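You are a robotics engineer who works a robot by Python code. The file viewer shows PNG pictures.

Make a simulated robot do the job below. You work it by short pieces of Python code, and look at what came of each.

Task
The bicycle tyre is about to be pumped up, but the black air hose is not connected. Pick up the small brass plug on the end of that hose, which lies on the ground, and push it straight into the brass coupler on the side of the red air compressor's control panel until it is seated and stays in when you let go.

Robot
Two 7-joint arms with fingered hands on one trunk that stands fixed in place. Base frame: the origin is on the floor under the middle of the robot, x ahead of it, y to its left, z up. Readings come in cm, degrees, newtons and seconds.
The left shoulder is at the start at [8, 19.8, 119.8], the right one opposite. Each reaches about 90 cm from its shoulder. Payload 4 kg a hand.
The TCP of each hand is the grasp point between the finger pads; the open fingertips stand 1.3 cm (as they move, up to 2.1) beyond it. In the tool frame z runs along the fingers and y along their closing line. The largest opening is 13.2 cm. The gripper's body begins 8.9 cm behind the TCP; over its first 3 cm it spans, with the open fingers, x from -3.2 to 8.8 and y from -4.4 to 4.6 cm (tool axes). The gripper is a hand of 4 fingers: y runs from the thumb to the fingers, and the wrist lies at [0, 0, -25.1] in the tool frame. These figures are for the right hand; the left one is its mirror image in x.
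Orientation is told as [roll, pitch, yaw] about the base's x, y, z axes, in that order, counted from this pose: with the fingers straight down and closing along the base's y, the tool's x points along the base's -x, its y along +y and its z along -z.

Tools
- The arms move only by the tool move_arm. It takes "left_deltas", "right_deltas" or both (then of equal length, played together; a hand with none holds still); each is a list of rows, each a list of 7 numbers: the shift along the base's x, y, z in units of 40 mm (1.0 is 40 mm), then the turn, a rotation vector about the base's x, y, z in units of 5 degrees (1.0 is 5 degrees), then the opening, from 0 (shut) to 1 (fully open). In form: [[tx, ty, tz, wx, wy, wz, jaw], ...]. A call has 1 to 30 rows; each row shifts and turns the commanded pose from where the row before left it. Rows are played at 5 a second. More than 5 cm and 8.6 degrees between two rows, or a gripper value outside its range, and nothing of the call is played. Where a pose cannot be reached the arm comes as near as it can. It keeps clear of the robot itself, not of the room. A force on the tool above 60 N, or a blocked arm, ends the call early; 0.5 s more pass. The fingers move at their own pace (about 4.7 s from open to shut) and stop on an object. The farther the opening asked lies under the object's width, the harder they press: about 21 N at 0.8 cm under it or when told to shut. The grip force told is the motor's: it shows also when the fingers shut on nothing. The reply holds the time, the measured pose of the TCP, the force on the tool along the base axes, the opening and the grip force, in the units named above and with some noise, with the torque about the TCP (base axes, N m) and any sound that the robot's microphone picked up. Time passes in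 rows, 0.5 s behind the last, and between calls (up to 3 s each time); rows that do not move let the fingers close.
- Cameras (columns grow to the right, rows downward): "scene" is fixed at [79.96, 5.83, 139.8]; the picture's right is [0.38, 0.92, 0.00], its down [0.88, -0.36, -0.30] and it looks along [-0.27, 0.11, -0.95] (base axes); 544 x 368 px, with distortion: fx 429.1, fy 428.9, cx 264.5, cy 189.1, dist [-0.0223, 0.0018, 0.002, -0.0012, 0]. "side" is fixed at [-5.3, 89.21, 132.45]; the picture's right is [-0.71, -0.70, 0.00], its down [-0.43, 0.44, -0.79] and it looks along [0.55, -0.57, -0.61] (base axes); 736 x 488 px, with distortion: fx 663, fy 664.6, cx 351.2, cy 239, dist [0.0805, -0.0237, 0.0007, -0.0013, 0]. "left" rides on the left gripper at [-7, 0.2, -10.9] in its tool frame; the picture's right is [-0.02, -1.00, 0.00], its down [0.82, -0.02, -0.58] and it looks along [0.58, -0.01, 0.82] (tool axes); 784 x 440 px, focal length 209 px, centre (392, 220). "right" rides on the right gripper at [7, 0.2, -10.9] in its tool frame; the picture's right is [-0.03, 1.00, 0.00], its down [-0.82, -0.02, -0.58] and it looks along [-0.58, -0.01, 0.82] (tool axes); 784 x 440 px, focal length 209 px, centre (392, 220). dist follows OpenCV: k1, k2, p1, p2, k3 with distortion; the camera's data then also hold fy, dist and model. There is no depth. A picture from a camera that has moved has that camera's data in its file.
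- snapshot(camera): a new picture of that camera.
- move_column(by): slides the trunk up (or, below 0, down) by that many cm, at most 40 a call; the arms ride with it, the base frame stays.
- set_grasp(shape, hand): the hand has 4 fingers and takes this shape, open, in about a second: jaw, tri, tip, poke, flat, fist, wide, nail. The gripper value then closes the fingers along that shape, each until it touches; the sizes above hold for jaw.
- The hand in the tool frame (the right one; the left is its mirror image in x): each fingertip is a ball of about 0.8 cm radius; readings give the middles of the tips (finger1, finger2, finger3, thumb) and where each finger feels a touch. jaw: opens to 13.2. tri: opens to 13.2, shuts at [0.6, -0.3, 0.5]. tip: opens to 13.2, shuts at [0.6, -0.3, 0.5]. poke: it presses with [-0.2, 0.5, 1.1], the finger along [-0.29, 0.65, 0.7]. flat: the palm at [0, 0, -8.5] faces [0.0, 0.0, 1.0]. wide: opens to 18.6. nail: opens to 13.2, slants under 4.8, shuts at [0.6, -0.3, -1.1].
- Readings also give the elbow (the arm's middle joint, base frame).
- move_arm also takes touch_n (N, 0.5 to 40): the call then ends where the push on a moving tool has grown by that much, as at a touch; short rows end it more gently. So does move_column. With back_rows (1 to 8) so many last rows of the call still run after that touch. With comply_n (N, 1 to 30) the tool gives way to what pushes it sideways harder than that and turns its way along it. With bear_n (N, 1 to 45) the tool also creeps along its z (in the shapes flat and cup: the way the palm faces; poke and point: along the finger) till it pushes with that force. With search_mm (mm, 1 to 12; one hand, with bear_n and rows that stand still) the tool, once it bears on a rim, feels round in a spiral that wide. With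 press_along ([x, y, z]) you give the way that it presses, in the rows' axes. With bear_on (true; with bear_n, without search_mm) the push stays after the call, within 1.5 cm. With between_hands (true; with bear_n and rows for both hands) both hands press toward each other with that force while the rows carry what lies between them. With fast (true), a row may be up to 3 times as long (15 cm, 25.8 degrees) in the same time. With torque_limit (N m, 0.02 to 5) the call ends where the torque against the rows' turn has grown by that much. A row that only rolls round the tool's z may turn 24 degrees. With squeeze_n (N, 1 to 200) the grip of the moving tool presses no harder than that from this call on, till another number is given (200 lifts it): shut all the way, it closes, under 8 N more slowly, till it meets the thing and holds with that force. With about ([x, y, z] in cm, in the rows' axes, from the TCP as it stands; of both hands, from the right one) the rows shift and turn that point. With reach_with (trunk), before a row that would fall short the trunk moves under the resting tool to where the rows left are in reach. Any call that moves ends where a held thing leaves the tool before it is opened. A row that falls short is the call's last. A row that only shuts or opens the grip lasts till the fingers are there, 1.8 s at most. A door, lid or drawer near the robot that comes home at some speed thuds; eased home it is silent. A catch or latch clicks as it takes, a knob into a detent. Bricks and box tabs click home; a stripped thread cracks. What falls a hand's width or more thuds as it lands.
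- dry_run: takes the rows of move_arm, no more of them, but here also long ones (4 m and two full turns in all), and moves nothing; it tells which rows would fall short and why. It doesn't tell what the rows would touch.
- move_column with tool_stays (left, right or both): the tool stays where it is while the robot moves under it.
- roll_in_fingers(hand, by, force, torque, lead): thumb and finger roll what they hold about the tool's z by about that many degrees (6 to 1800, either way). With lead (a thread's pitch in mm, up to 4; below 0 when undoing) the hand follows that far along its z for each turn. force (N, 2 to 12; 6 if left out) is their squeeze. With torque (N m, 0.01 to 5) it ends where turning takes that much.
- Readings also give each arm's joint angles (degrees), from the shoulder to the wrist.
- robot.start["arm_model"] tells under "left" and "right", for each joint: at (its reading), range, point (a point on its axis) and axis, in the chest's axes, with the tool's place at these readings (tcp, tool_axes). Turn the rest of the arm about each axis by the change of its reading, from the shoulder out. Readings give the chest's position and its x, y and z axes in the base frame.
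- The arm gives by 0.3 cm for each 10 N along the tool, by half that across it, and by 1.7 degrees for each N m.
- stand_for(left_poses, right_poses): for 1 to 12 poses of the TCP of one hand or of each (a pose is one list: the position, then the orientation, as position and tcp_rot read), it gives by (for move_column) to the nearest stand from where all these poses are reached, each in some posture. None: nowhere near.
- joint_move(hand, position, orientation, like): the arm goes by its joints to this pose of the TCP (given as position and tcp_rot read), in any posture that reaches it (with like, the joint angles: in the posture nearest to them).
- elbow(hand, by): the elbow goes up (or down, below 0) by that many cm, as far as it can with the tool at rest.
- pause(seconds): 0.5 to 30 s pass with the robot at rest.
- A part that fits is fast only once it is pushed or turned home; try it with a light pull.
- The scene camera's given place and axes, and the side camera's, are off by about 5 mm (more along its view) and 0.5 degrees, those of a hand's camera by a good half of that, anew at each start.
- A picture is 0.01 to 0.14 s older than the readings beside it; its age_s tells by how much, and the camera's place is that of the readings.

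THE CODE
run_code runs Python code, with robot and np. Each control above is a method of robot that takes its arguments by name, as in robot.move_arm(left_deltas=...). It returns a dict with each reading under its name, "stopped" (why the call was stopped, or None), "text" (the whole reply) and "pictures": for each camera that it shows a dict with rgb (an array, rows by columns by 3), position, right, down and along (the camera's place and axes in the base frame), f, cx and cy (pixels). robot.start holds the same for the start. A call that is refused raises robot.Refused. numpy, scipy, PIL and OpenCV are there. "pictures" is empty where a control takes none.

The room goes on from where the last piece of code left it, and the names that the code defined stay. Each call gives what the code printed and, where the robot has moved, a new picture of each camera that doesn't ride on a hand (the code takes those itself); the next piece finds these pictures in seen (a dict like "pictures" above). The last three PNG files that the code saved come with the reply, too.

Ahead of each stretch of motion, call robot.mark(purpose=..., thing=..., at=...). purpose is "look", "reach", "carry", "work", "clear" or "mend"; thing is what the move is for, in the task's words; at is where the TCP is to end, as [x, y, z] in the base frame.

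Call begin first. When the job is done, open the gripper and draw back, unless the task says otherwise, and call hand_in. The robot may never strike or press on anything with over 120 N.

Request:
begin()

```text
The code runs in /workdir/runs/start0.
time_s: 0.0
left_position: [37.85, 25.65, 72.95]
left_tcp_rot: [0.0, 0.1, 0.0]
left_contact_force: [-0.1, -0.2, -0.3]
left_ft_torque: [0.0, -0.01, -0.01]
left_width: 13.17
left_grasp_force: 0.1
left_shape: jaw
left_fingertips: [[-1.83, 7.4, 0.51], [1.8, 7.45, 0.46], [1.84, -7.42, 0.51], [-1.85, -7.4, 0.46]]
left_joint angles: [11.6, -38.2, 63.8, 80.8, 50.5, -135.1, 128.8]
left_elbow: [8.24, 19.64, 93.19]
right_position: [44.17, -12.56, 81.27]
right_tcp_rot: [-0.1, 0.1, 0.1]
right_contact_force: [-0.6, 0.1, -0.1]
right_ft_torque: [0.0, 0.02, 0.03]
right_width: 13.2
right_grasp_force: 0.0
right_shape: jaw
right_fingertips: [[1.73, 7.38, 0.55], [-1.76, 7.38, 0.55], [-1.82, -7.34, 0.51], [1.75, -7.36, 0.46]]
right_joint angles: [-11.2, -22.9, 69.1, 71.9, 105.8, 163.9, 27.1]
right_elbow: [15.98, -18.4, 95.32]
trunk travel left (down, up): [-60.7, 23.3]
chest position: [0.23, 0.08, 119.73]
chest axes: [[1.0, -0.0002, -0.0013], [0.0002, 1.0, -0.0003], [0.0013, 0.0002, 1.0]]
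at 0 s; pictures: scene, side
```

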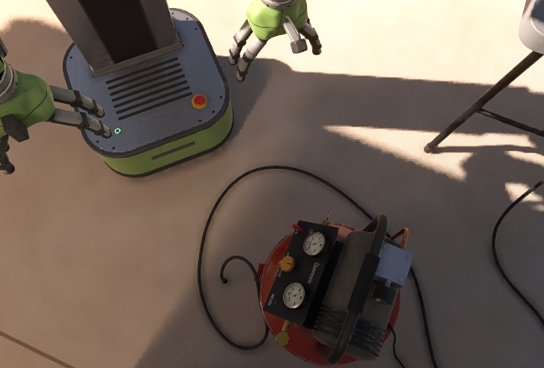

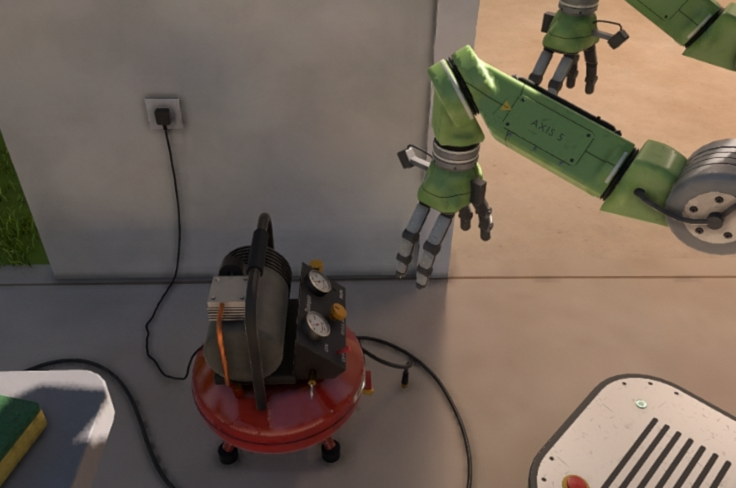

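```python
from PIL import Image
import cv2
print(robot.start.keys())
P=robot.start['pictures']
for k,v in P.items(): print(k,{a:b for a,b in v.items() if a!='rgb'})
def crop(p,box,s,name):
    im=Image.fromarray(p['rgb']).crop(box); im=im.resize((im.width*s,im.height*s),Image.BICUBIC); im.save(name)
crop(P['scene'],(180,150,440,368),5,'a.png')
crop(P['side'],(180,200,480,488),4,'b.png')
print(robot.start['arm_model'])
```

```text
dict_keys(['stopped', 'text', 'time_s', 'left_position', 'left_tcp_rot', 'left_contact_force', 'left_ft_torque', 'left_width', 'left_grasp_force', 'left_shape', 'left_fingertips', 'left_joint angles', 'left_elbow', 'right_position', 'right_tcp_rot', 'right_contact_force', 'right_ft_torque', 'right_width', 'right_grasp_force', 'right_shape', 'right_fingertips', 'right_joint angles', 'right_elbow', 'trunk travel left (down, up)', 'chest position', 'chest axes', 'pictures', 'arm_model'])
scene {'position': array([ 79.96,   5.83, 139.8 ]), 'right': array([0.382 , 0.9242, 0.    ]), 'down': array([ 0.8825, -0.3647, -0.297 ]), 'along': array([-0.2745,  0.1135, -0.9549]), 'f': 429.1, 'cx': 264.5, 'cy': 189.1, 'fy': 428.9, 'dist': array([-0.0223,  0.0018,  0.002 , -0.0012,  0.    ]), 'model': 'radial', 'age_s': 0.096}
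right {'position': array([ 37.17, -12.3 ,  92.1 ]), 'right': array([ 0.0263,  0.9997, -0.001 ]), 'down': array([ 0.8163, -0.0209,  0.5773]), 'along': array([ 0.5771, -0.016 , -0.8166]), 'f': 209.1, 'cx': 392.0, 'cy': 220.0, 'age_s': 0.1}
left {'position': array([44.94, 26.18, 83.74]), 'right': array([ 2.500e-02, -9.997e-01,  5.000e-04]), 'down': array([-0.8156, -0.0201,  0.5782]), 'along': array([-0.578 , -0.0149, -0.8158]), 'f': 209.1, 'cx': 392.0, 'cy': 220.0, 'age_s': 0.111}
side {'position': array([ -5.3 ,  89.21, 132.45]), 'right': array([-0.7146, -0.6996,  0.    ]), 'down': array([-0.4274,  0.4366, -0.7917]), 'along': array([ 0.5538, -0.5657, -0.611 ]), 'f': 663.0, 'cx': 351.2, 'cy': 239.0, 'fy': 664.6, 'dist': array([ 0.0805, -0.0237,  0.0007, -0.0013,  0.    ]), 'model': 'radial', 'age_s': 0.109}
{'left': {'at': [11.61, -38.22, 63.77, 80.81, 50.45, -135.12, 128.83], 'range': [[-107.0, 107.0], [-66.0, 124.0], [-26.0, 95.0], [2.0, 147.0], [-164.0, 164.0], [-164.0, 164.0], [-172.0, 172.0]], 'point': [[7.83, 19.72, 10.03], [7.84, 19.72, 0.03], [-2.32, 17.64, -13.18], [7.98, 19.75, -26.76], [18.15, 21.84, -27.46], [37.64, 25.84, -21.59], [37.65, 25.85, -28.59]], 'axis': [[-0.0013, -0.0003, 1.0], [0.2012, -0.9796, 0.0], [0.2012, -0.9796, 0.0], [0.2012, -0.9796, 0.0], [-0.9396, -0.193, -0.2828], [-0.544, -0.6746, 0.499], [-0.0017, -0.0004, 1.0]], 'slides': [False, False, False, False, False, False, False], 'tcp': [37.68, 25.85, -46.72], 'tool_axes': [[-1.0, 0.0003, -0.0017], [0.0003, 1.0, 0.0004], [0.0017, 0.0004, -1.0]]}, 'right': {'at': [-11.23, -22.87, 69.07, 71.87, 105.81, 163.88, 27.06], 'range': [[-107.0, 107.0], [-66.0, 124.0], [-26.0, 95.0], [2.0, 147.0], [-164.0, 164.0], [-164.0, 164.0], [-172.0, 172.0]], 'point': [[7.83, -19.79, 10.02], [7.84, -19.78, 0.02], [1.46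, -21.05, -15.46], [15.81, -18.2, -24.47], [25.92, -16.19, -23.04], [43.86, -12.63, -13.25], [43.88, -12.63, -20.25]], 'axis': [[0.0013, 0.0003, -1.0], [0.1947, -0.9809, 0.0], [0.1947, -0.9809, 0.0], [0.1947, -0.9809, 0.0], [0.8648, 0.1717, 0.4718], [0.7722, 0.3938, -0.4986], [0.0018, 0.0004, -1.0]], 'slides': [False, False, False, False, False, False, False], 'tcp': [43.91, -12.62, -38.38], 'tool_axes': [[-1.0, 0.0004, -0.0017], [0.0004, 1.0, 0.0004], [0.0018, 0.0004, -1.0]]}}
at 0 s; pictures: a.png, b.png
```

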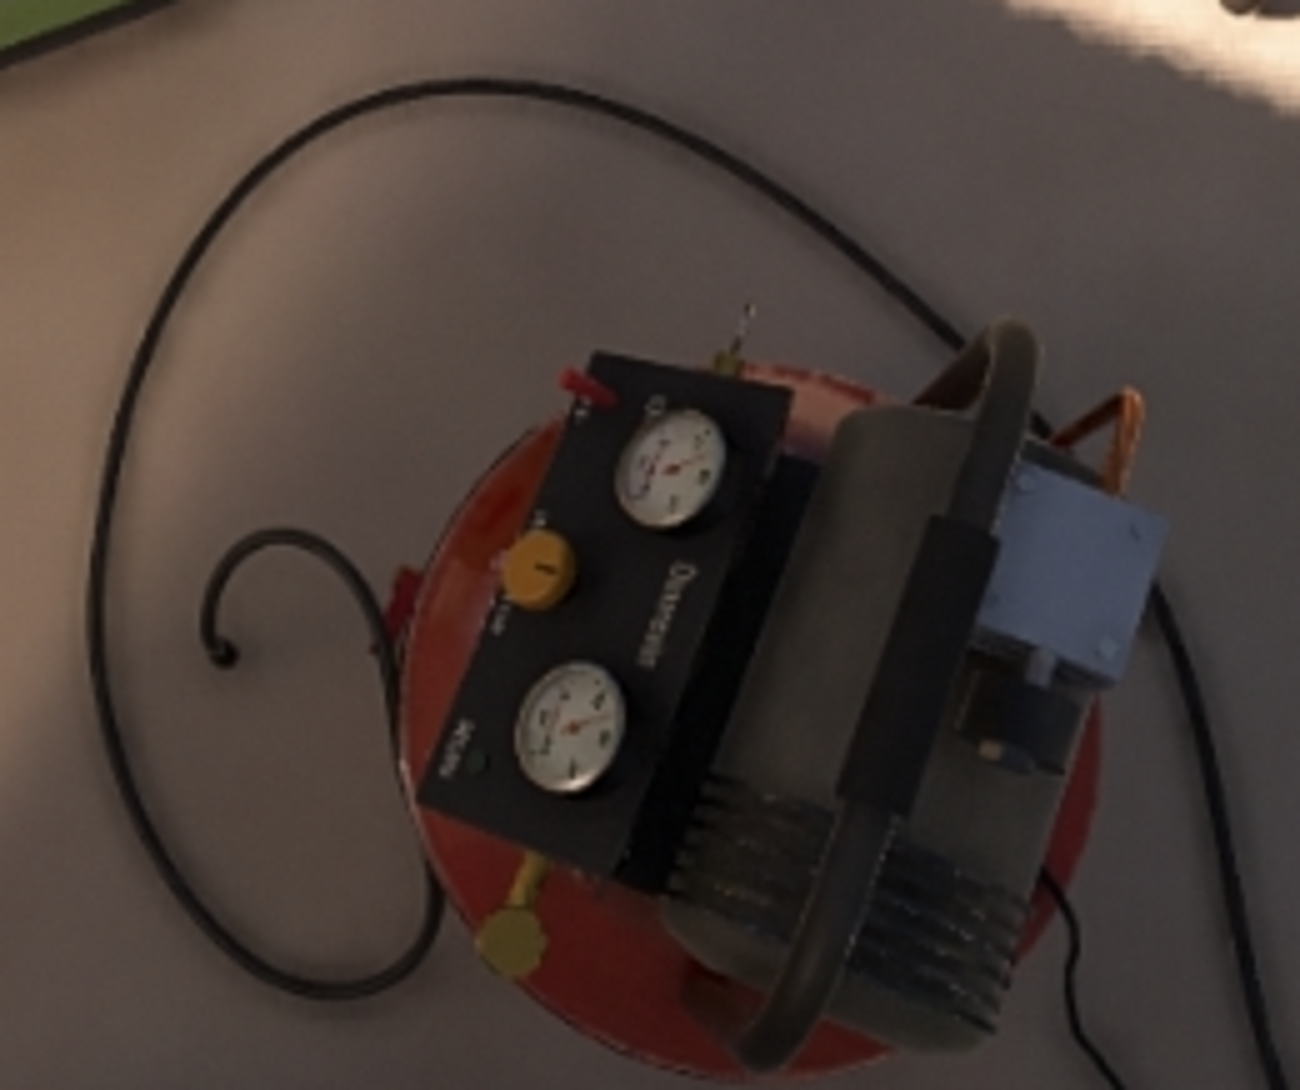

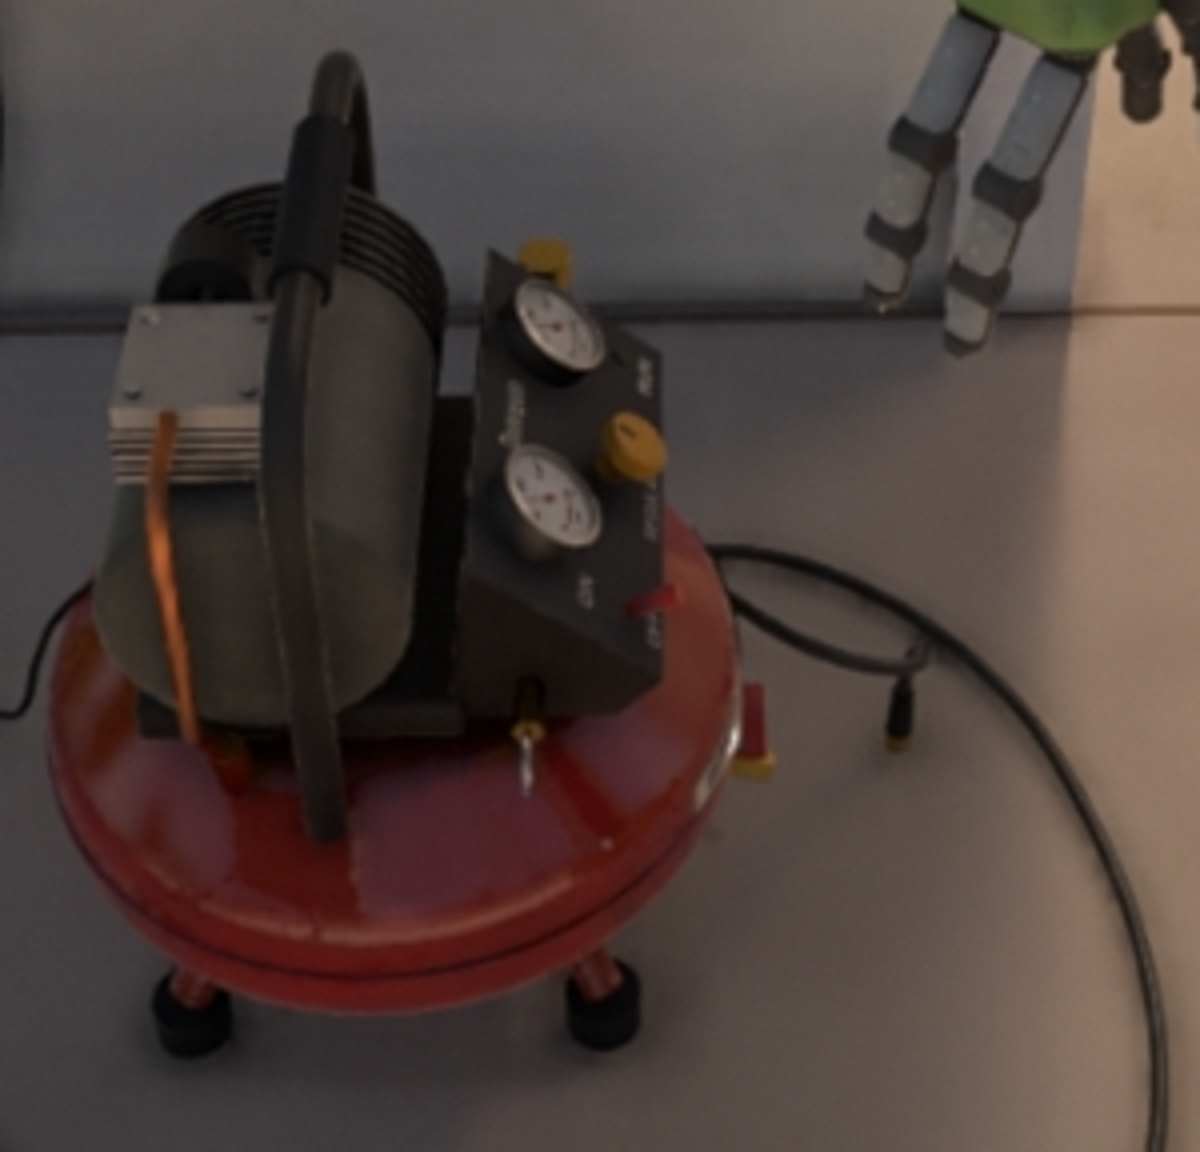

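```python
def ray(p,u,v):
    if 'dist' in p:
        K=np.array([[p['f'],0,p['cx']],[0,p['fy'],p['cy']],[0,0,1]])
        x,y=cv2.undistortPoints(np.array([[[u,v]]],float),K,np.array(p['dist'],float))[0,0]
    else:
        x=(u-p['cx'])/p['f']; y=(v-p['cy'])/p['f']
    d=x*np.array(p['right'])+y*np.array(p['down'])+np.array(p['along'])
    return np.array(p['position'],float),d/np.linalg.norm(d)
def proj(p,X):
    d=np.array(X,float)-p['position']; c=np.array([d@p['right'],d@p['down'],d@p['along']])
    if 'dist' in p:
        K=np.array([[p['f'],0,p['cx']],[0,p['fy'],p['cy']],[0,0,1]])
        return cv2.projectPoints(c.reshape(1,3),np.zeros(3),np.zeros(3),K,np.array(p['dist'],float))[0][0,0]
    return np.array([p['cx']+p['f']*c[0]/c[2],p['cy']+p['f']*c[1]/c[2]])
def tri(*rs):
    A=np.zeros((3,3));b=np.zeros(3)
    for o,d in rs:
        M=np.eye(3)-np.outer(d,d);A+=M;b+=M@o
    X=np.linalg.solve(A,b)
    return X.round(2),[round(float(np.linalg.norm(np.cross(X-o,d))),2) for o,d in rs]
def onz(r,z):
    o,d=r; return (o+d*(z-o[2])/d[2]).round(2)
S,D=P['scene'],P['side']
def sa(x,y): return ray(S,180+(x+.5)/5-.5,150+(y+.5)/5-.5)
def sb(x,y): return ray(D,180+(x+.5)/4-.5,200+(y+.5)/4-.5)
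print('plug end',tri(sa(224,655),sb(899,745)))
print('plug mid',tri(sa(224,655),sb(901,715)))
print('plug top',tri(sa(210,620),sb(905,680)))
print('yellow',tri(sa(512,940),sb(546,255)))
print('knob',tri(sa(537,570),sb(635,440)))
print('valve',tri(sa(728,360),sb(527,728)))
print('g1',tri(sa(670,467),sb(551,497)))
print('g2',tri(sa(570,727),sb(557,326)))
print('corner',tri(sa(596,352),sb(660,660)))
print('corner',tri(sa(420,800),sb(660,355)))
print('corner',tri(sa(622,875),sb(490,250)))
print('corner',tri(sa(793,392),sb(467,570)))
Image.fromarray(P['right']['rgb']).resize((1568,880),Image.BICUBIC).save('a.png')
Image.fromarray(P['left']['rgb']).resize((1568,880),Image.BICUBIC).save('b.png')
```

```text
plug end (array([63.28, -0.93, -1.75]), [0.39, 0.39])
plug mid (array([63.48, -0.91,  0.94]), [0.22, 0.22])
plug top (array([62.17, -0.29,  5.88]), [0.8, 0.8])
yellow (array([84.92,  8.56, 31.99]), [0.25, 0.25])
knob (array([69.38, 16.51, 32.81]), [0.26, 0.26])
valve (array([62.51, 30.99, 27.37]), [0.32, 0.32])
g1 (array([67.55, 24.3 , 35.36]), [0.29, 0.29])
g2 (array([77.07, 14.84, 35.19]), [0.33, 0.33])
corner (array([59.73, 24.29, 29.22]), [0.29, 0.29])
corner (array([77.14,  6.95, 27.94]), [0.18, 0.18])
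corner (array([83.88, 14.07, 36.24]), [0.01, 0.01])
corner (array([66.44, 31.22, 36.04]), [0.13, 0.13])
at 0 s; pictures: a.png, b.png
```

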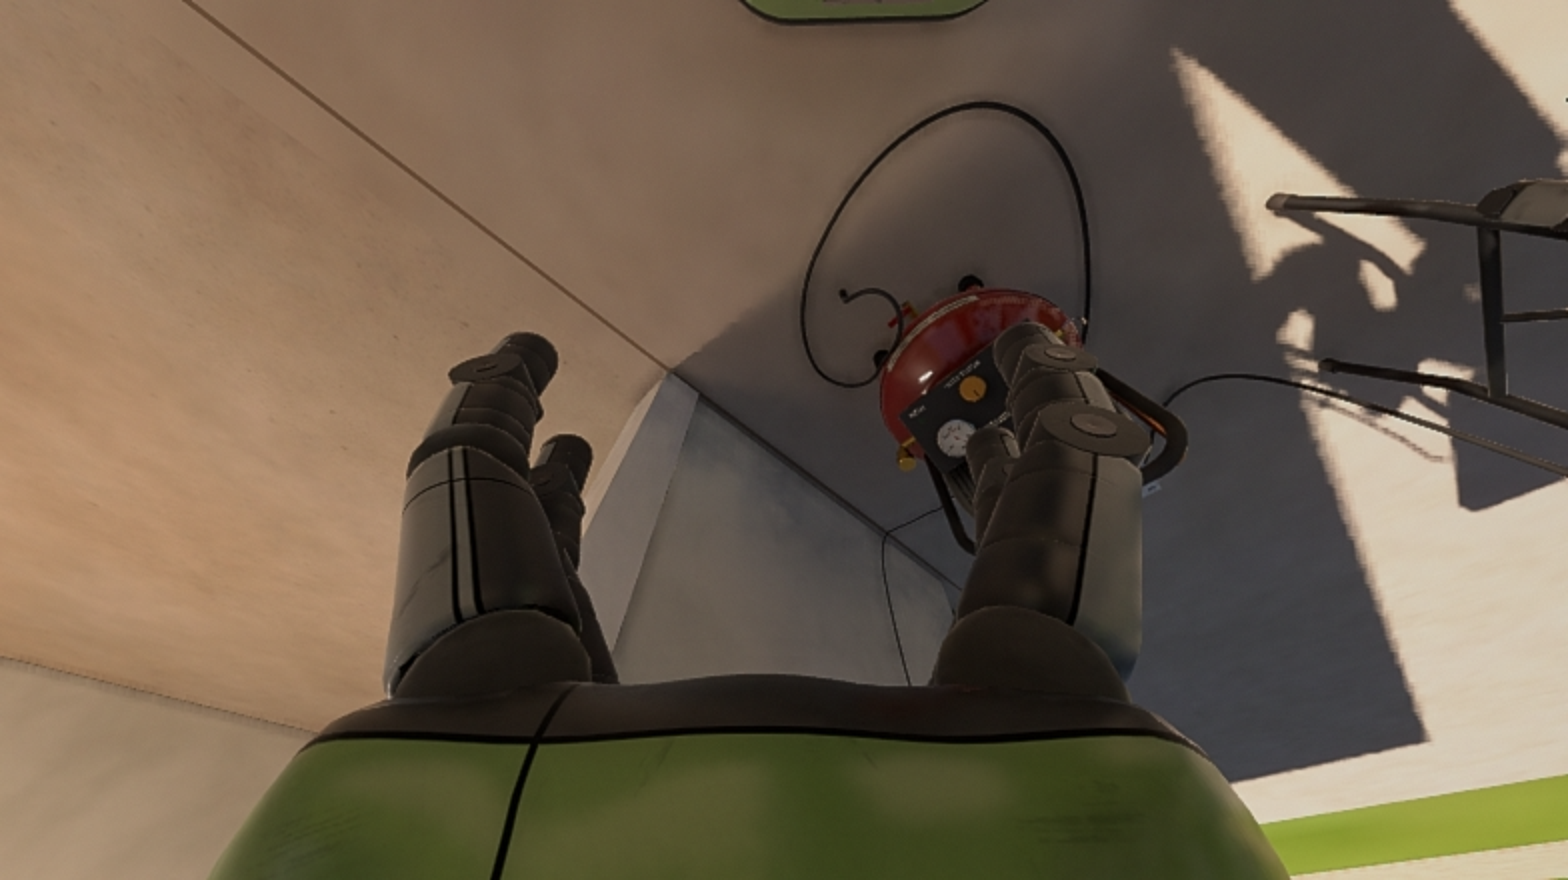

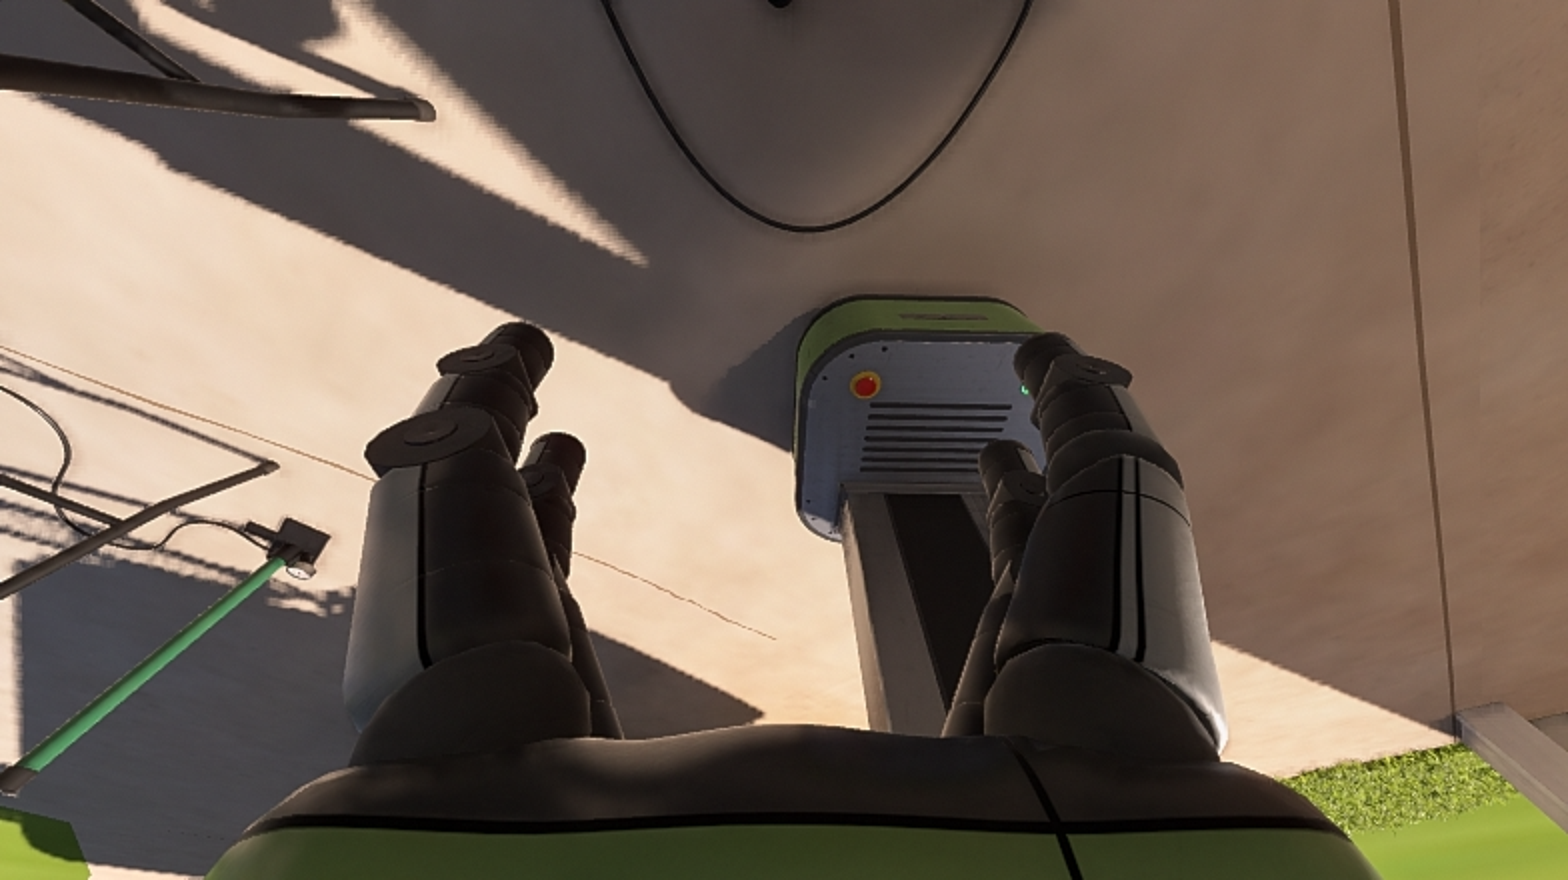

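```python
def snap(cam,n=6):
    ps=[robot.snapshot(camera=cam)['pictures'][cam] for i in range(n)]
    p=dict(ps[-1]); p['rgb']=np.mean([q['rgb'].astype(float) for q in ps],0)
    for k in ['position','right','down','along']: p[k]=np.mean([q[k] for q in ps],0)
    return p
def crop(p,box,s,name=None,g=1.0,gain=1.0):
    a=np.asarray(p['rgb'],np.float32)[box[1]:box[3],box[0]:box[2]]
    a=cv2.resize(a,None,fx=s,fy=s,interpolation=cv2.INTER_CUBIC)
    a=(np.clip(a*gain/255,0,1)**g*255).astype(np.uint8)
    if name: Image.fromarray(a).save(name)
    return a
S=snap('scene',8);D=snap('side',8);R0=snap('right',8)
Image.fromarray(np.hstack([crop(S,(262,312,302,352),14,g=.7,gain=1.5),crop(D,(296,245,336,285),14,g=.7,gain=1.5),crop(R0,(435,208,475,248),14,g=.7,gain=1.5)])).save('a.png')
Image.fromarray(np.hstack([crop(S,(208,250,248,290),14,g=.7,gain=1.5),crop(D,(385,352,425,392),14,g=.7,gain=1.5),crop(R0,(408,130,448,170),14,g=.7,gain=1.5)])).save('b.png')
```

```text
at 0 s; pictures: a.png, b.png
```

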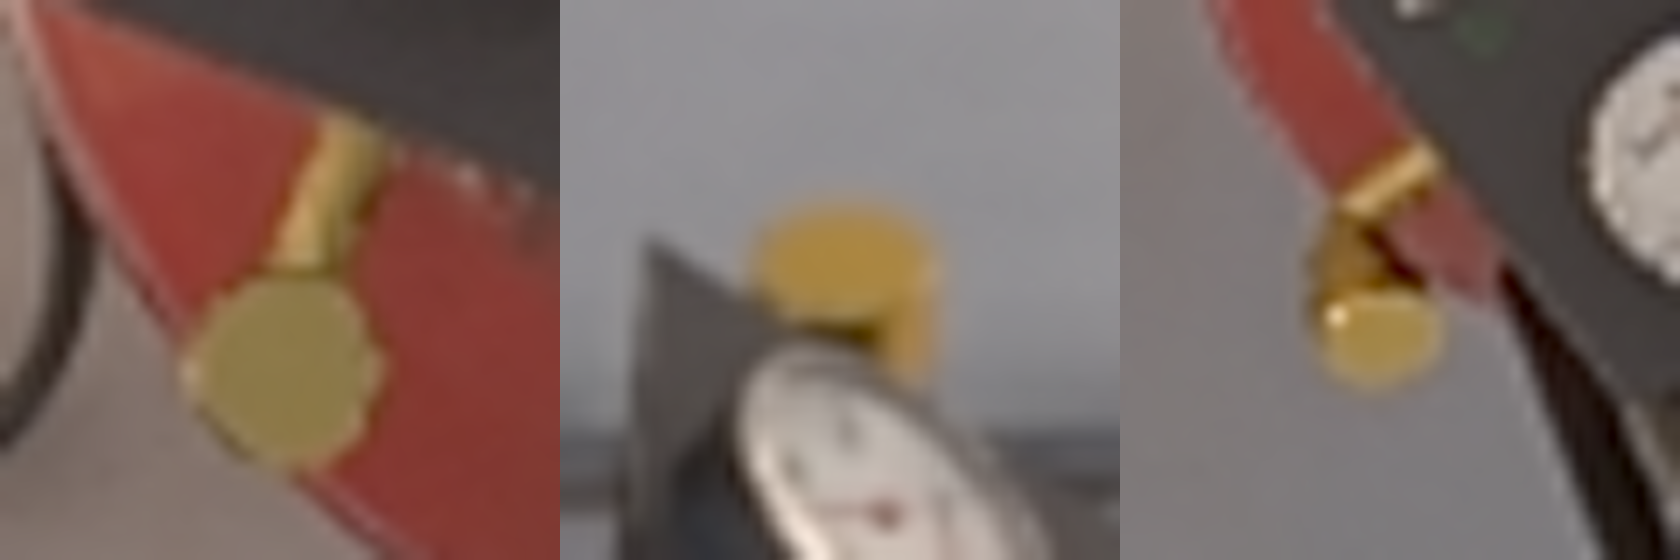

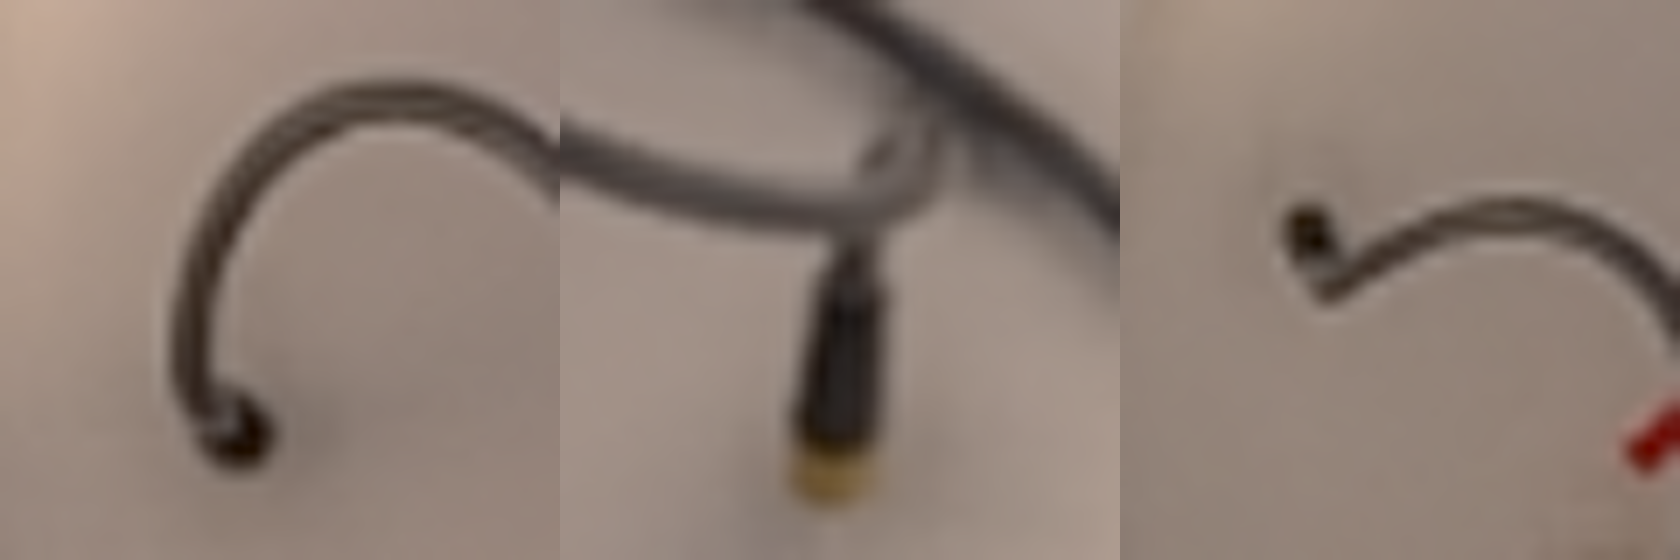

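```python
def rr(p,box0,s,x,y): return ray(p,box0[0]+(x+.5)/s-.5,box0[1]+(y+.5)/s-.5)
a=lambda x,y: rr(S,(208,250),14,x,y); b=lambda x,y: rr(D,(385,352),14,x-560,y); c=lambda x,y: rr(R0,(408,130),14,x-1120,y)
print('tip',tri(a(238,435),b(828,478),c(1305,225)), onz(a(238,435),0),onz(b(828,478),0),onz(c(1305,225),0))
print('boot top',tri(a(230,425),b(850,290),c(1318,255)))
print('arch top',tri(a(195,385),b(905,125),c(1332,292)))
print('arch',tri(a(400,100),b(720,195),c(1520,215)))
a=lambda x,y: rr(S,(262,312),14,x,y); b=lambda x,y: rr(D,(296,245),14,x-560,y); c=lambda x,y: rr(R0,(435,208),14,x-1120,y)
print('coupler top',tri(a(283,372),b(845,258),c(1378,340)),tri(a(283,372),c(1378,340)))
print('pipe',tri(a(350,140),c(1428,165)))
print('wall',onz(ray(D,60,281),0),onz(ray(D,430,279),0),onz(ray(R0,335,185),0),onz(ray(R0,443,267),0))
print('base',onz(ray(S,130,176),5),onz(ray(S,222,146),5))
from scipy.spatial.transform import Rotation as Rot, Slerp
from scipy.optimize import least_squares
AM=robot.start['arm_model']
def fk(h,q,cz=119.73):
    m=AM[h];R=np.eye(3);t=np.zeros(3);pts=[]
    for i in range(7):
        p=np.array(m['point'][i]);ax=np.array(m['axis'][i]);ax=ax/np.linalg.norm(ax)
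        pts.append(R@p+t)
        Ri=Rot.from_rotvec(ax*np.radians(q[i]-m['at'][i])).as_matrix()
        t=R@(p-Ri@p)+t;R=R@Ri
    o=np.array([.23,.08,cz])
    return R@np.array(m['tcp'])+t+o,R@np.array(m['tool_axes']).T,np.array(pts)+o
R00=np.diag([-1.,1,-1])
def rpy2R(r): return Rot.from_euler('xyz',r,degrees=True).as_matrix()@R00
def R2rpy(R): return Rot.from_matrix(R@R00.T).as_euler('xyz',degrees=True)
def toolR(h,yaw,dip):
    y_,d=np.radians(yaw),np.radians(dip)
    z=np.array([np.cos(y_)*np.cos(d),np.sin(y_)*np.cos(d),-np.sin(d)])
    up=np.array([np.cos(y_)*np.sin(d),np.sin(y_)*np.sin(d),np.cos(d)])
    x=up if h=='right' else -up
    return np.column_stack([x,np.cross(z,x),z])
for h in ['left','right']:
  for dip in [15,25,35]:
    for yaw in [-20,0,20,40,60]:
        r=list(R2rpy(toolR(h,yaw,dip)))
        o=[]
        for X in ([63,-1,3.8],[85,8.5,35]):
            x=robot.stand_for(**{h+'_poses':[X+r]})
            o.append(x.get('by') if isinstance(x,dict) else x)
        print(h,dip,yaw,o)
print(x)
```

```text
tip (array([63.44, -0.68, -1.32]), [0.59, 0.37, 0.3]) [63.23 -1.08  0.  ] [62.79  0.63  0.  ] [63.33 -0.69  0.  ]
boot top (array([63.4 , -0.77,  3.35]), [0.23, 0.21, 0.17])
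arch top (array([62.87, -0.98,  8.08]), [0.18, 0.06, 0.15])
arch (array([60.37,  4.77, 12.07]), [0.99, 1.58, 1.33])
coupler top (array([85.04,  8.55, 32.26]), [0.36, 0.28, 0.21]) (array([84.75,  8.32, 32.98]), [0.06, 0.06])
pipe (array([82.  , 10.63, 28.9 ]), [0.37, 0.37])
wall [162.45  41.81   0.  ] [ 83.85 -35.99   0.  ] [ 80.88 -41.05   0.  ] [139.98  17.61   0.  ]
base [ 19.88 -17.73   5.  ] [21.51 14.37  5.  ]
left 15 -20 [None, -60.0]
left 15 0 [None, -60.0]
left 15 20 [None, -60.0]
left 15 40 [None, None]
left 15 60 [None, None]
left 25 -20 [None, -60.0]
left 25 0 [None, -60.0]
left 25 20 [None, -60.0]
left 25 40 [None, None]
left 25 60 [None, None]
left 35 -20 [-60.0, -60.0]
left 35 0 [None, -60.0]
left 35 20 [None, -60.0]
left 35 40 [None, None]
left 35 60 [None, None]
right 15 -20 [None, None]
right 15 0 [None, None]
right 15 20 [None, -60.0]
right 15 40 [None, None]
right 15 60 [None, None]
right 25 -20 [None, None]
right 25 0 [None, None]
right 25 20 [None, -60.0]
right 25 40 [None, None]
right 25 60 [None, None]
right 35 -20 [None, None]
right 35 0 [None, None]
right 35 20 [-60.0, None]
right 35 40 [-60.0, None]
right 35 60 [-60.0, None]
{'stopped': None, 'text': 'by: None', 'by': None, 'pictures': {}}
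at 0 s; pictures: scene, side
```

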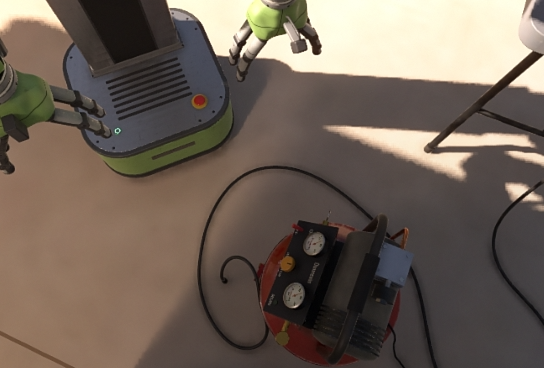

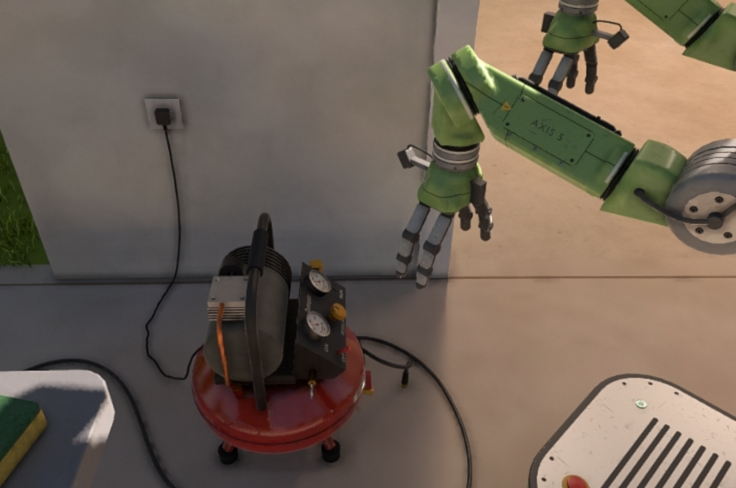

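```python
def ik(h,X,R,cz,q0,w=0.002):
    lo,hi=np.array(AM[h]['range']).T
    q0=np.clip(q0,lo+1.1,hi-1.1)
    def f(q):
        p,Rq,_=fk(h,q,cz)
        return np.r_[p-X,20*Rot.from_matrix(Rq@R.T).as_rotvec(),w*(q-q0)]
    s=least_squares(f,q0,bounds=(lo+1,hi-1))
    return s.x,np.linalg.norm(s.fun[:6])
# wrist envelope
for h in ['left']:
    pts=[]
    for q2 in np.arange(-66,125,2.):
        for q3 in np.arange(-26,40,4.):
            for q4 in [2,6,10,15,20,30]:
                q=np.array(AM[h]['at']);q[:4]=[0,q2,q3,q4]
                w=fk(h,q,0)[2][5];pts.append([*w,q2,q3,q4])
    pts=np.array(pts)
    for z in range(-55,5,5):
        m=pts[abs(pts[:,2]-z)<.7];print(z,m[m[:,0].argmax()].round(1))
for h,yaws in [('left',[-40,-30,-20,-10,0,10,20]),('right',[0,10,20,30,40])]:
  for dip in [25,30,35,40,45]:
    o=[]
    for yaw in yaws:
        r=list(R2rpy(toolR(h,yaw,dip)))
        o.append((yaw,[robot.stand_for(**{h+'_poses':[X+r]})['by'] for X in ([63.2,-.8,4],[85,8.5,35])]))
    print(h,dip,o)
```

```text
-55 [ 43.1  19.8 -54.3  30.   -6.   15. ]
-50 [ 49.8  19.8 -49.4  38.  -10.   20. ]
-45 [ 54.8  19.8 -44.5  46.   -6.   10. ]
-40 [ 59.2  19.8 -39.4  52.   -6.   10. ]
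-35 [ 62.8  19.8 -34.4  58.  -10.   15. ]
-30 [ 65.6  19.8 -29.5  66.  -14.   15. ]
-25 [ 67.9  19.8 -24.4  68.  -10.   15. ]
-20 [ 69.6  19.8 -19.8  70.  -10.   20. ]
-15 [ 71.   19.8 -14.3  72.   -6.   20. ]
-10 [ 72.   19.8  -9.8  82.  -14.   20. ]
-5 [ 72.6  19.8  -4.7  86.  -10.   15. ]
0 [ 72.7  19.8   0.2  88.  -10.   20. ]
left 25 [(-40, [None, -60.0]), (-30, [None, -60.0]), (-20, [None, -60.0]), (-10, [None, -60.0]), (0, [None, -60.0]), (10, [None, -60.0]), (20, [None, -60.0])]
left 30 [(-40, [None, None]), (-30, [None, -60.0]), (-20, [None, -60.0]), (-10, [None, -60.0]), (0, [None, -60.0]), (10, [None, -60.0]), (20, [None, -60.0])]
left 35 [(-40, [-60.0, None]), (-30, [-60.0, -60.0]), (-20, [-60.0, -60.0]), (-10, [None, -60.0]), (0, [None, -60.0]), (10, [None, -60.0]), (20, [None, -60.0])]
left 40 [(-40, [-60.0, None]), (-30, [-60.0, -60.0]), (-20, [-60.0, -60.0]), (-10, [None, -60.0]), (0, [None, -60.0]), (10, [None, -60.0]), (20, [None, None])]
left 45 [(-40, [-60.0, None]), (-30, [-60.0, None]), (-20, [-60.0, -60.0]), (-10, [-60.0, -60.0]), (0, [None, -60.0]), (10, [None, None]), (20, [None, None])]
right 25 [(0, [None, None]), (10, [None, -60.0]), (20, [None, -60.0]), (30, [None, -60.0]), (40, [None, None])]
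right 30 [(0, [None, None]), (10, [None, None]), (20, [None, None]), (30, [-60.0, None]), (40, [None, None])]
right 35 [(0, [None, None]), (10, [None, None]), (20, [-60.0, None]), (30, [-60.0, None]), (40, [-60.0, None])]
right 40 [(0, [None, None]), (10, [-60.0, None]), (20, [-60.0, None]), (30, [-60.0, None]), (40, [-60.0, None])]
right 45 [(0, [None, None]), (10, [-60.0, None]), (20, [-60.0, None]), (30, [-60.0, None]), (40, [-60.0, None])]
at 0 s; pictures: scene, side
```

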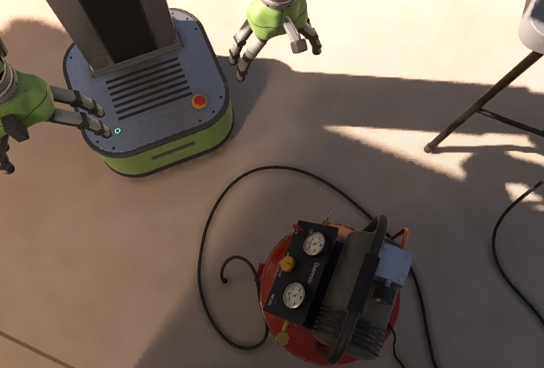

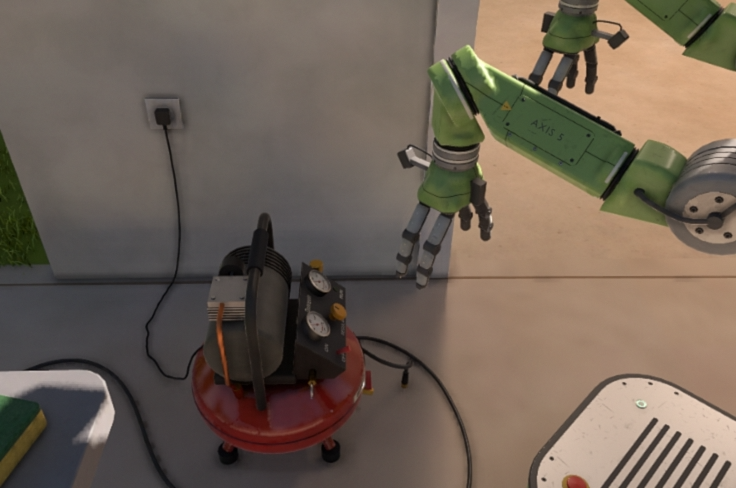

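```python
st=robot.start
def pose(r,h): return np.array(r[h+'_position'],float),rpy2R(r[h+'_tcp_rot'])
def row(p0,R0_,p1,R1,j): return [*((np.array(p1)-p0)/4),*(Rot.from_matrix(R1@R0_.T).as_rotvec(degrees=True)/5),j]
p0,Ra=pose(st,'left')
CZ=119.73-60
for dip in [20,25,30,35,40]:
  for yaw in [-20,0]:
    q=np.array(AM['left']['at'])
    R1=toolR('left',yaw,dip);X1=np.array([63.2,-.8,4+60]);
    sl=Slerp([0,1],Rot.from_matrix([Ra,R1]))
    for t in np.linspace(0,1,15): q,e=ik('left',p0+(X1-p0)*t,sl(t).as_matrix(),119.73,q)
    print(dip,yaw,q.round(0),round(e,2))
    R2=toolR('left',10,dip);X2=np.array([85,8.5,35+60])
    sl=Slerp([0,1],Rot.from_matrix([R1,R2]))
    for t in np.linspace(0,1,15): q,e=ik('left',X1+(X2-X1)*t,sl(t).as_matrix(),119.73,q)
    print('     ',q.round(0),round(e,2))
    print('     ',robot.dry_run(left_deltas=[row(p0,Ra,X1,R1,1),row(X1,R1,X2,R2,1)])['text'])
```

```text
20 -20 [-21.  -0.  19.  48.  10.   4.  78.] 0.01
      [-16.  30.  56.   3. 119.  37. -43.] 0.0
      every row is in reach
left fingertips at the last pose, as now bent (base frame): [[84.7, 16.2, 96.5], [83.5, 16.0, 93.1], [86.1, 1.4, 93.1], [87.3, 1.6, 96.5]]
20 0 [-30.  15. -12.  72. -56. -32. 171.] 2.39
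      [-16.  44.  -2.  66. -21. -53. 140.] 0.0
      left hand would fall short: row 1, 2 (row 1: joint 7 at its end (1 is at the shoulder); short by 3.2 cm and 6.0 degrees; another posture of the arm reaches the last pose; with reach_with the robot looks for a place from which the rows are in reach)
left fingertips at the last pose, as now bent (base frame): [[84.7, 16.2, 96.5], [83.5, 16.0, 93.1], [86.1, 1.4, 93.1], [87.3, 1.6, 96.5]]
25 -20 [-21.   2.  13.  57.  -4.  -8.  99.] 0.0
      [-16.  37.  22.  47. -17. -56. 139.] 0.0
      every row is in reach
left fingertips at the last pose, as now bent (base frame): [[84.9, 16.2, 96.4], [83.4, 16.0, 93.2], [85.9, 1.4, 93.2], [87.4, 1.6, 96.4]]
25 0 [-31.  17. -12.  70. -52. -35. 171.] 1.03
      [-16.  46.  -1.  64. -14. -59. 138.] 0.0
      left hand would fall short: row 1 (row 1: joint 7 at its end (1 is at the shoulder); short by 1.3 cm and 2.0 degrees; another posture of the arm reaches the last pose; with reach_with the robot looks for a place from which the rows are in reach)
left fingertips at the last pose, as now bent (base frame): [[84.9, 16.2, 96.4], [83.4, 16.0, 93.2], [85.9, 1.4, 93.2], [87.4, 1.6, 96.4]]
30 -20 [-21.   1.  16.  58.   2. -17.  97.] 0.0
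      [-15.  39.  24.  43. -11. -61. 138.] 0.0
      every row is in reach
left fingertips at the last pose, as now bent (base frame): [[85.0, 16.2, 96.3], [83.2, 15.9, 93.2], [85.8, 1.4, 93.2], [87.6, 1.7, 96.3]]
30 0 [-32.   7.  11.  56. -48. -38. 171.] 0.0
      [-15.  39.  26.  41. -12. -61. 138.] 0.0
      left hand would fall short: row 2 (row 2: the arm would meet the other arm; short by 35.8 cm and 9.0 degrees; another posture of the arm reaches the last pose; with reach_with the robot looks for a place from which the rows are in reach)
left fingertips at the last pose, as now bent (base frame): [[85.0, 16.2, 96.3], [83.2, 15.9, 93.2], [85.8, 1.4, 93.2], [87.6, 1.7, 96.3]]
35 -20 [-21.   1.  19.  58.   5. -27.  99.] 0.0
      [-15.  43.  24.  39.  -6. -66. 137.] 0.0
      every row is in reach
left fingertips at the last pose, as now bent (base frame): [[85.1, 16.3, 96.2], [83.1, 15.9, 93.2], [85.6, 1.3, 93.2], [87.7, 1.7, 96.2]]
35 0 [-31.   6.  15.  56. -36. -41. 160.] 0.0
      [-15.  43.  25.  38.  -6. -66. 137.] 0.0
      left hand would fall short: row 1, 2 (row 1: the arm would meet the other arm; short by 0.9 cm and 1.0 degrees; another posture of the arm reaches the last pose; with reach_with the robot looks for a place from which the rows are in reach)
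left fingertips at the last pose, as now bent (base frame): [[85.1, 16.3, 96.2], [83.1, 15.9, 93.2], [85.6, 1.3, 93.2], [87.7, 1.7, 96.2]]
40 -20 [-21.   1.  21.  58.   8. -35. 101.] 0.0
      [-14.  48.  23.  35.  -2. -71. 137.] 0.0
      every row is in reach
left fingertips at the last pose, as now bent (base frame): [[85.2, 16.3, 96.1], [82.9, 15.9, 93.3], [85.5, 1.3, 93.3], [87.8, 1.7, 96.1]]
40 0 [-30.   6.  19.  55. -25. -46. 152.] 0.0
      [-14.  47.  24.  34.  -2. -70. 137.] 0.0
      left hand would fall short: row 1, 2 (row 1: the arm would meet the other arm; short by 2.2 cm and 3.0 degrees; another posture of the arm reaches the last pose; with reach_with the robot looks for a place from which the rows are in reach)
left fingertips at the last pose, as now bent (base frame): [[85.2, 16.3, 96.1], [82.9, 15.9, 93.3], [85.5, 1.3, 93.3], [87.8, 1.7, 96.1]]
at 0 s; pictures: scene, side
```

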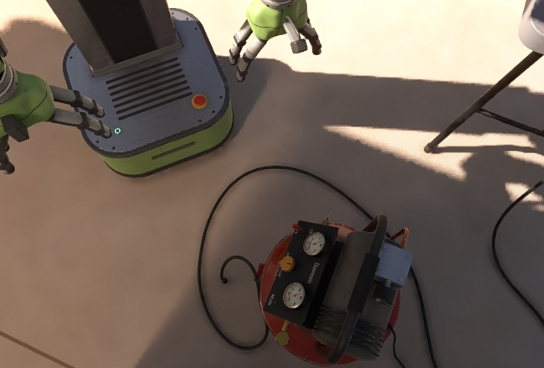

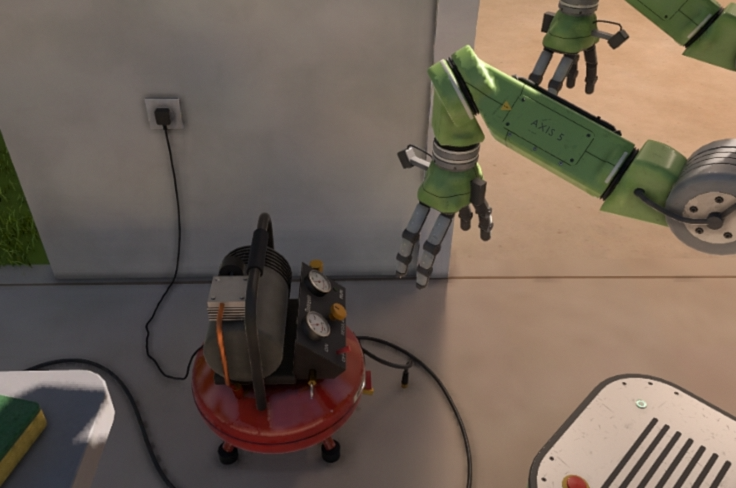

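```python
print('estop',tri(ray(S,199,101),ray(D,575,483)),'led',tri(ray(S,117.5,131),ray(D,641,404)))
print('drain',tri(sa(400,600),sb(752,720)))
print('tank',[onz(ray(S,*uv),17) for uv in [(260,296),(400,298),(331,366),(329,222)]])
hp=[(206,615),(212,585),(230,555),(275,536),(320,548),(360,590),(385,660),(398,740),(420,830),(435,890)]
def dark(p,uv):
    g=cv2.GaussianBlur(p['rgb'].astype(np.float32).mean(2),(0,0),.8)
    return float(cv2.getRectSubPix(g,(1,1),(float(uv[0]),float(uv[1])))[0,0])
im=crop(R0,(395,120,475,200),10,g=.7,gain=1.5);im2=crop(D,(350,320,430,400),10,g=.7,gain=1.5)
for i,uv in enumerate(hp):
    r=sa(*uv);zs=np.arange(0,18,.25)
    for z in range(0,18,2):
        X=onz(r,z)
        for I,p,o in((im,R0,(395,120)),(im2,D,(350,320))):
            u=((proj(p,X)-o+.5)*10).astype(int);cv2.circle(I,tuple(map(int,u)),4 if z%10==0 else 2,[(255,0,0),(0,255,0),(0,0,255)][i%3],-1)
    v=[dark(R0,proj(R0,onz(r,z))) for z in zs]
    print(uv,onz(r,zs[np.argmin(v)]))
Image.fromarray(np.hstack([im,im2])).save('a.png')
```

```text
estop (array([14.02, 12.09, 24.87]), [0.28, 0.28]) led (array([ 13.72, -13.47,  24.14]), [0.29, 0.29])
drain (array([65.53, 10.62,  8.44]), [0.42, 0.42])
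tank [array([72.97,  7.38, 17.  ]), array([88.44, 43.22, 17.  ]), array([97.02, 17.98, 17.  ]), array([61.2 , 34.04, 17.  ])]
(206, 615) [61.8  -0.78 10.  ]
(212, 585) [60.58  0.27 12.  ]
(230, 555) [59.54  1.92 13.25]
(275, 536) [59.63  4.78 14.  ]
(320, 548) [61.25  6.95 13.75]
(360, 590) [64.87  8.14 17.5 ]
(385, 660) [68.9   8.   16.25]
(398, 740) [72.93  7.07 10.5 ]
(420, 830) [78.1   6.34 10.25]
(435, 890) [81.55  5.87  6.25]
at 0 s; pictures: a.png
```

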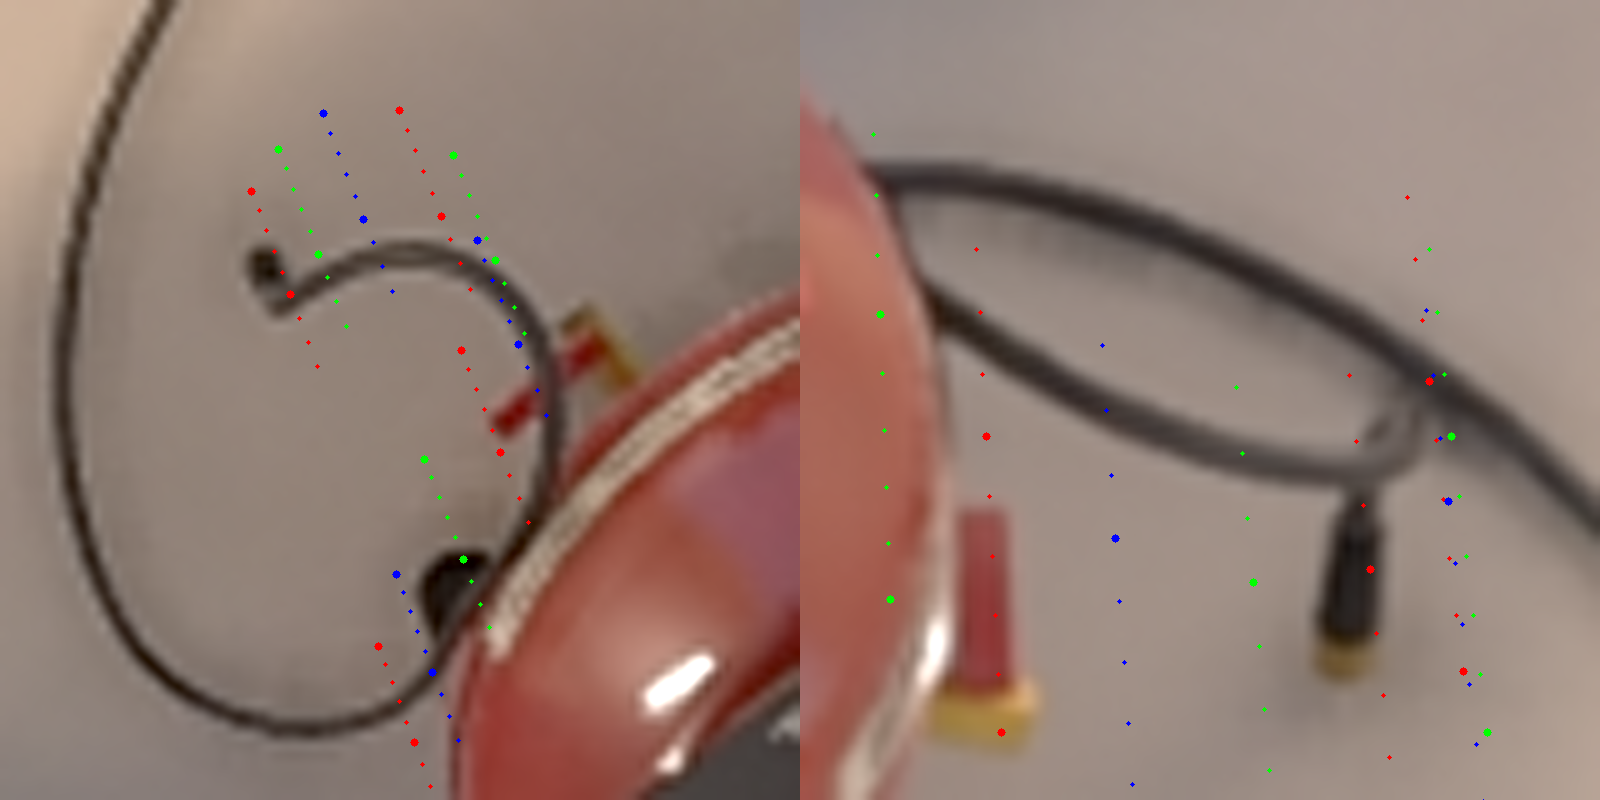

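```python
for dip in [20,25,30]:
    r=list(R2rpy(toolR('left',-20,dip)))
    print(dip,[(X,robot.stand_for(left_poses=[X+r])['by']) for X in ([63.2,-.8,4],[63.2,-.8,5],[63.2,-.8,7],[63.2,-.8,10],[68,-2.6,4],[58,1,4])])
def path(p0,Ra,wps,j0=None,step=3.0,astep=6.0,ease=True,n=None):
    # smooth path through waypoints [(p,R,jaw)], returns rows
    from scipy.interpolate import PchipInterpolator as PI
    ps=[np.array(p0,float)]+[np.array(w[0],float) for w in wps];Rs=[Ra]+[w[1] for w in wps]
    js=[wps[0][2] if j0 is None else j0]+[w[2] for w in wps]
    L=[0]
    for i in range(1,len(ps)):
        L.append(L[-1]+max(np.linalg.norm(ps[i]-ps[i-1])/step,np.degrees(Rot.from_matrix(Rs[i]@Rs[i-1].T).magnitude())/astep,1e-3))
    n=n or max(2,int(np.ceil(L[-1]*(1.15 if ease else 1))))
    u=np.linspace(0,1,n+1)
    if ease: u=u-.55*np.sin(2*np.pi*u)/(2*np.pi)
    t=np.clip(u*L[-1],0,L[-1]);pp=PI(L,ps)(t);RR=Slerp(L,Rot.from_matrix(Rs))(t).as_matrix();jj=np.interp(t,L,js)
    return [[float(x) for x in row(pp[i],RR[i],pp[i+1],RR[i+1],jj[i+1])] for i in range(n)]
RG=toolR('left',-20,27);G=np.array([63.3,-.8,4.3])
pre=G-11*RG[:,2]+[0,0,60]
rows=path(p0,Ra,[(pre,RG,.4)],j0=1)
print(pre,len(rows),robot.dry_run(left_deltas=rows+[row(pre,RG,G+[0,0,60],RG,.4)])['text'])
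```

```text
20 [([63.2, -0.8, 4], None), ([63.2, -0.8, 5], None), ([63.2, -0.8, 7], None), ([63.2, -0.8, 10], None), ([68, -2.6, 4], None), ([58, 1, 4], None)]
25 [([63.2, -0.8, 4], None), ([63.2, -0.8, 5], None), ([63.2, -0.8, 7], None), ([63.2, -0.8, 10], -60.0), ([68, -2.6, 4], None), ([58, 1, 4], None)]
30 [([63.2, -0.8, 4], None), ([63.2, -0.8, 5], None), ([63.2, -0.8, 7], -60.0), ([63.2, -0.8, 10], -60.0), ([68, -2.6, 4], -60.0), ([58, 1, 4], None)]
[54.09000519  2.55216397 69.2938955 ] 13 every row is in reach
left fingertips at the last pose, as now bent (base frame): [[67.0, 6.0, 65.7], [65.4, 6.5, 62.5], [60.4, -7.4, 62.5], [61.9, -7.9, 65.7]]
at 0 s; pictures: scene, side
```

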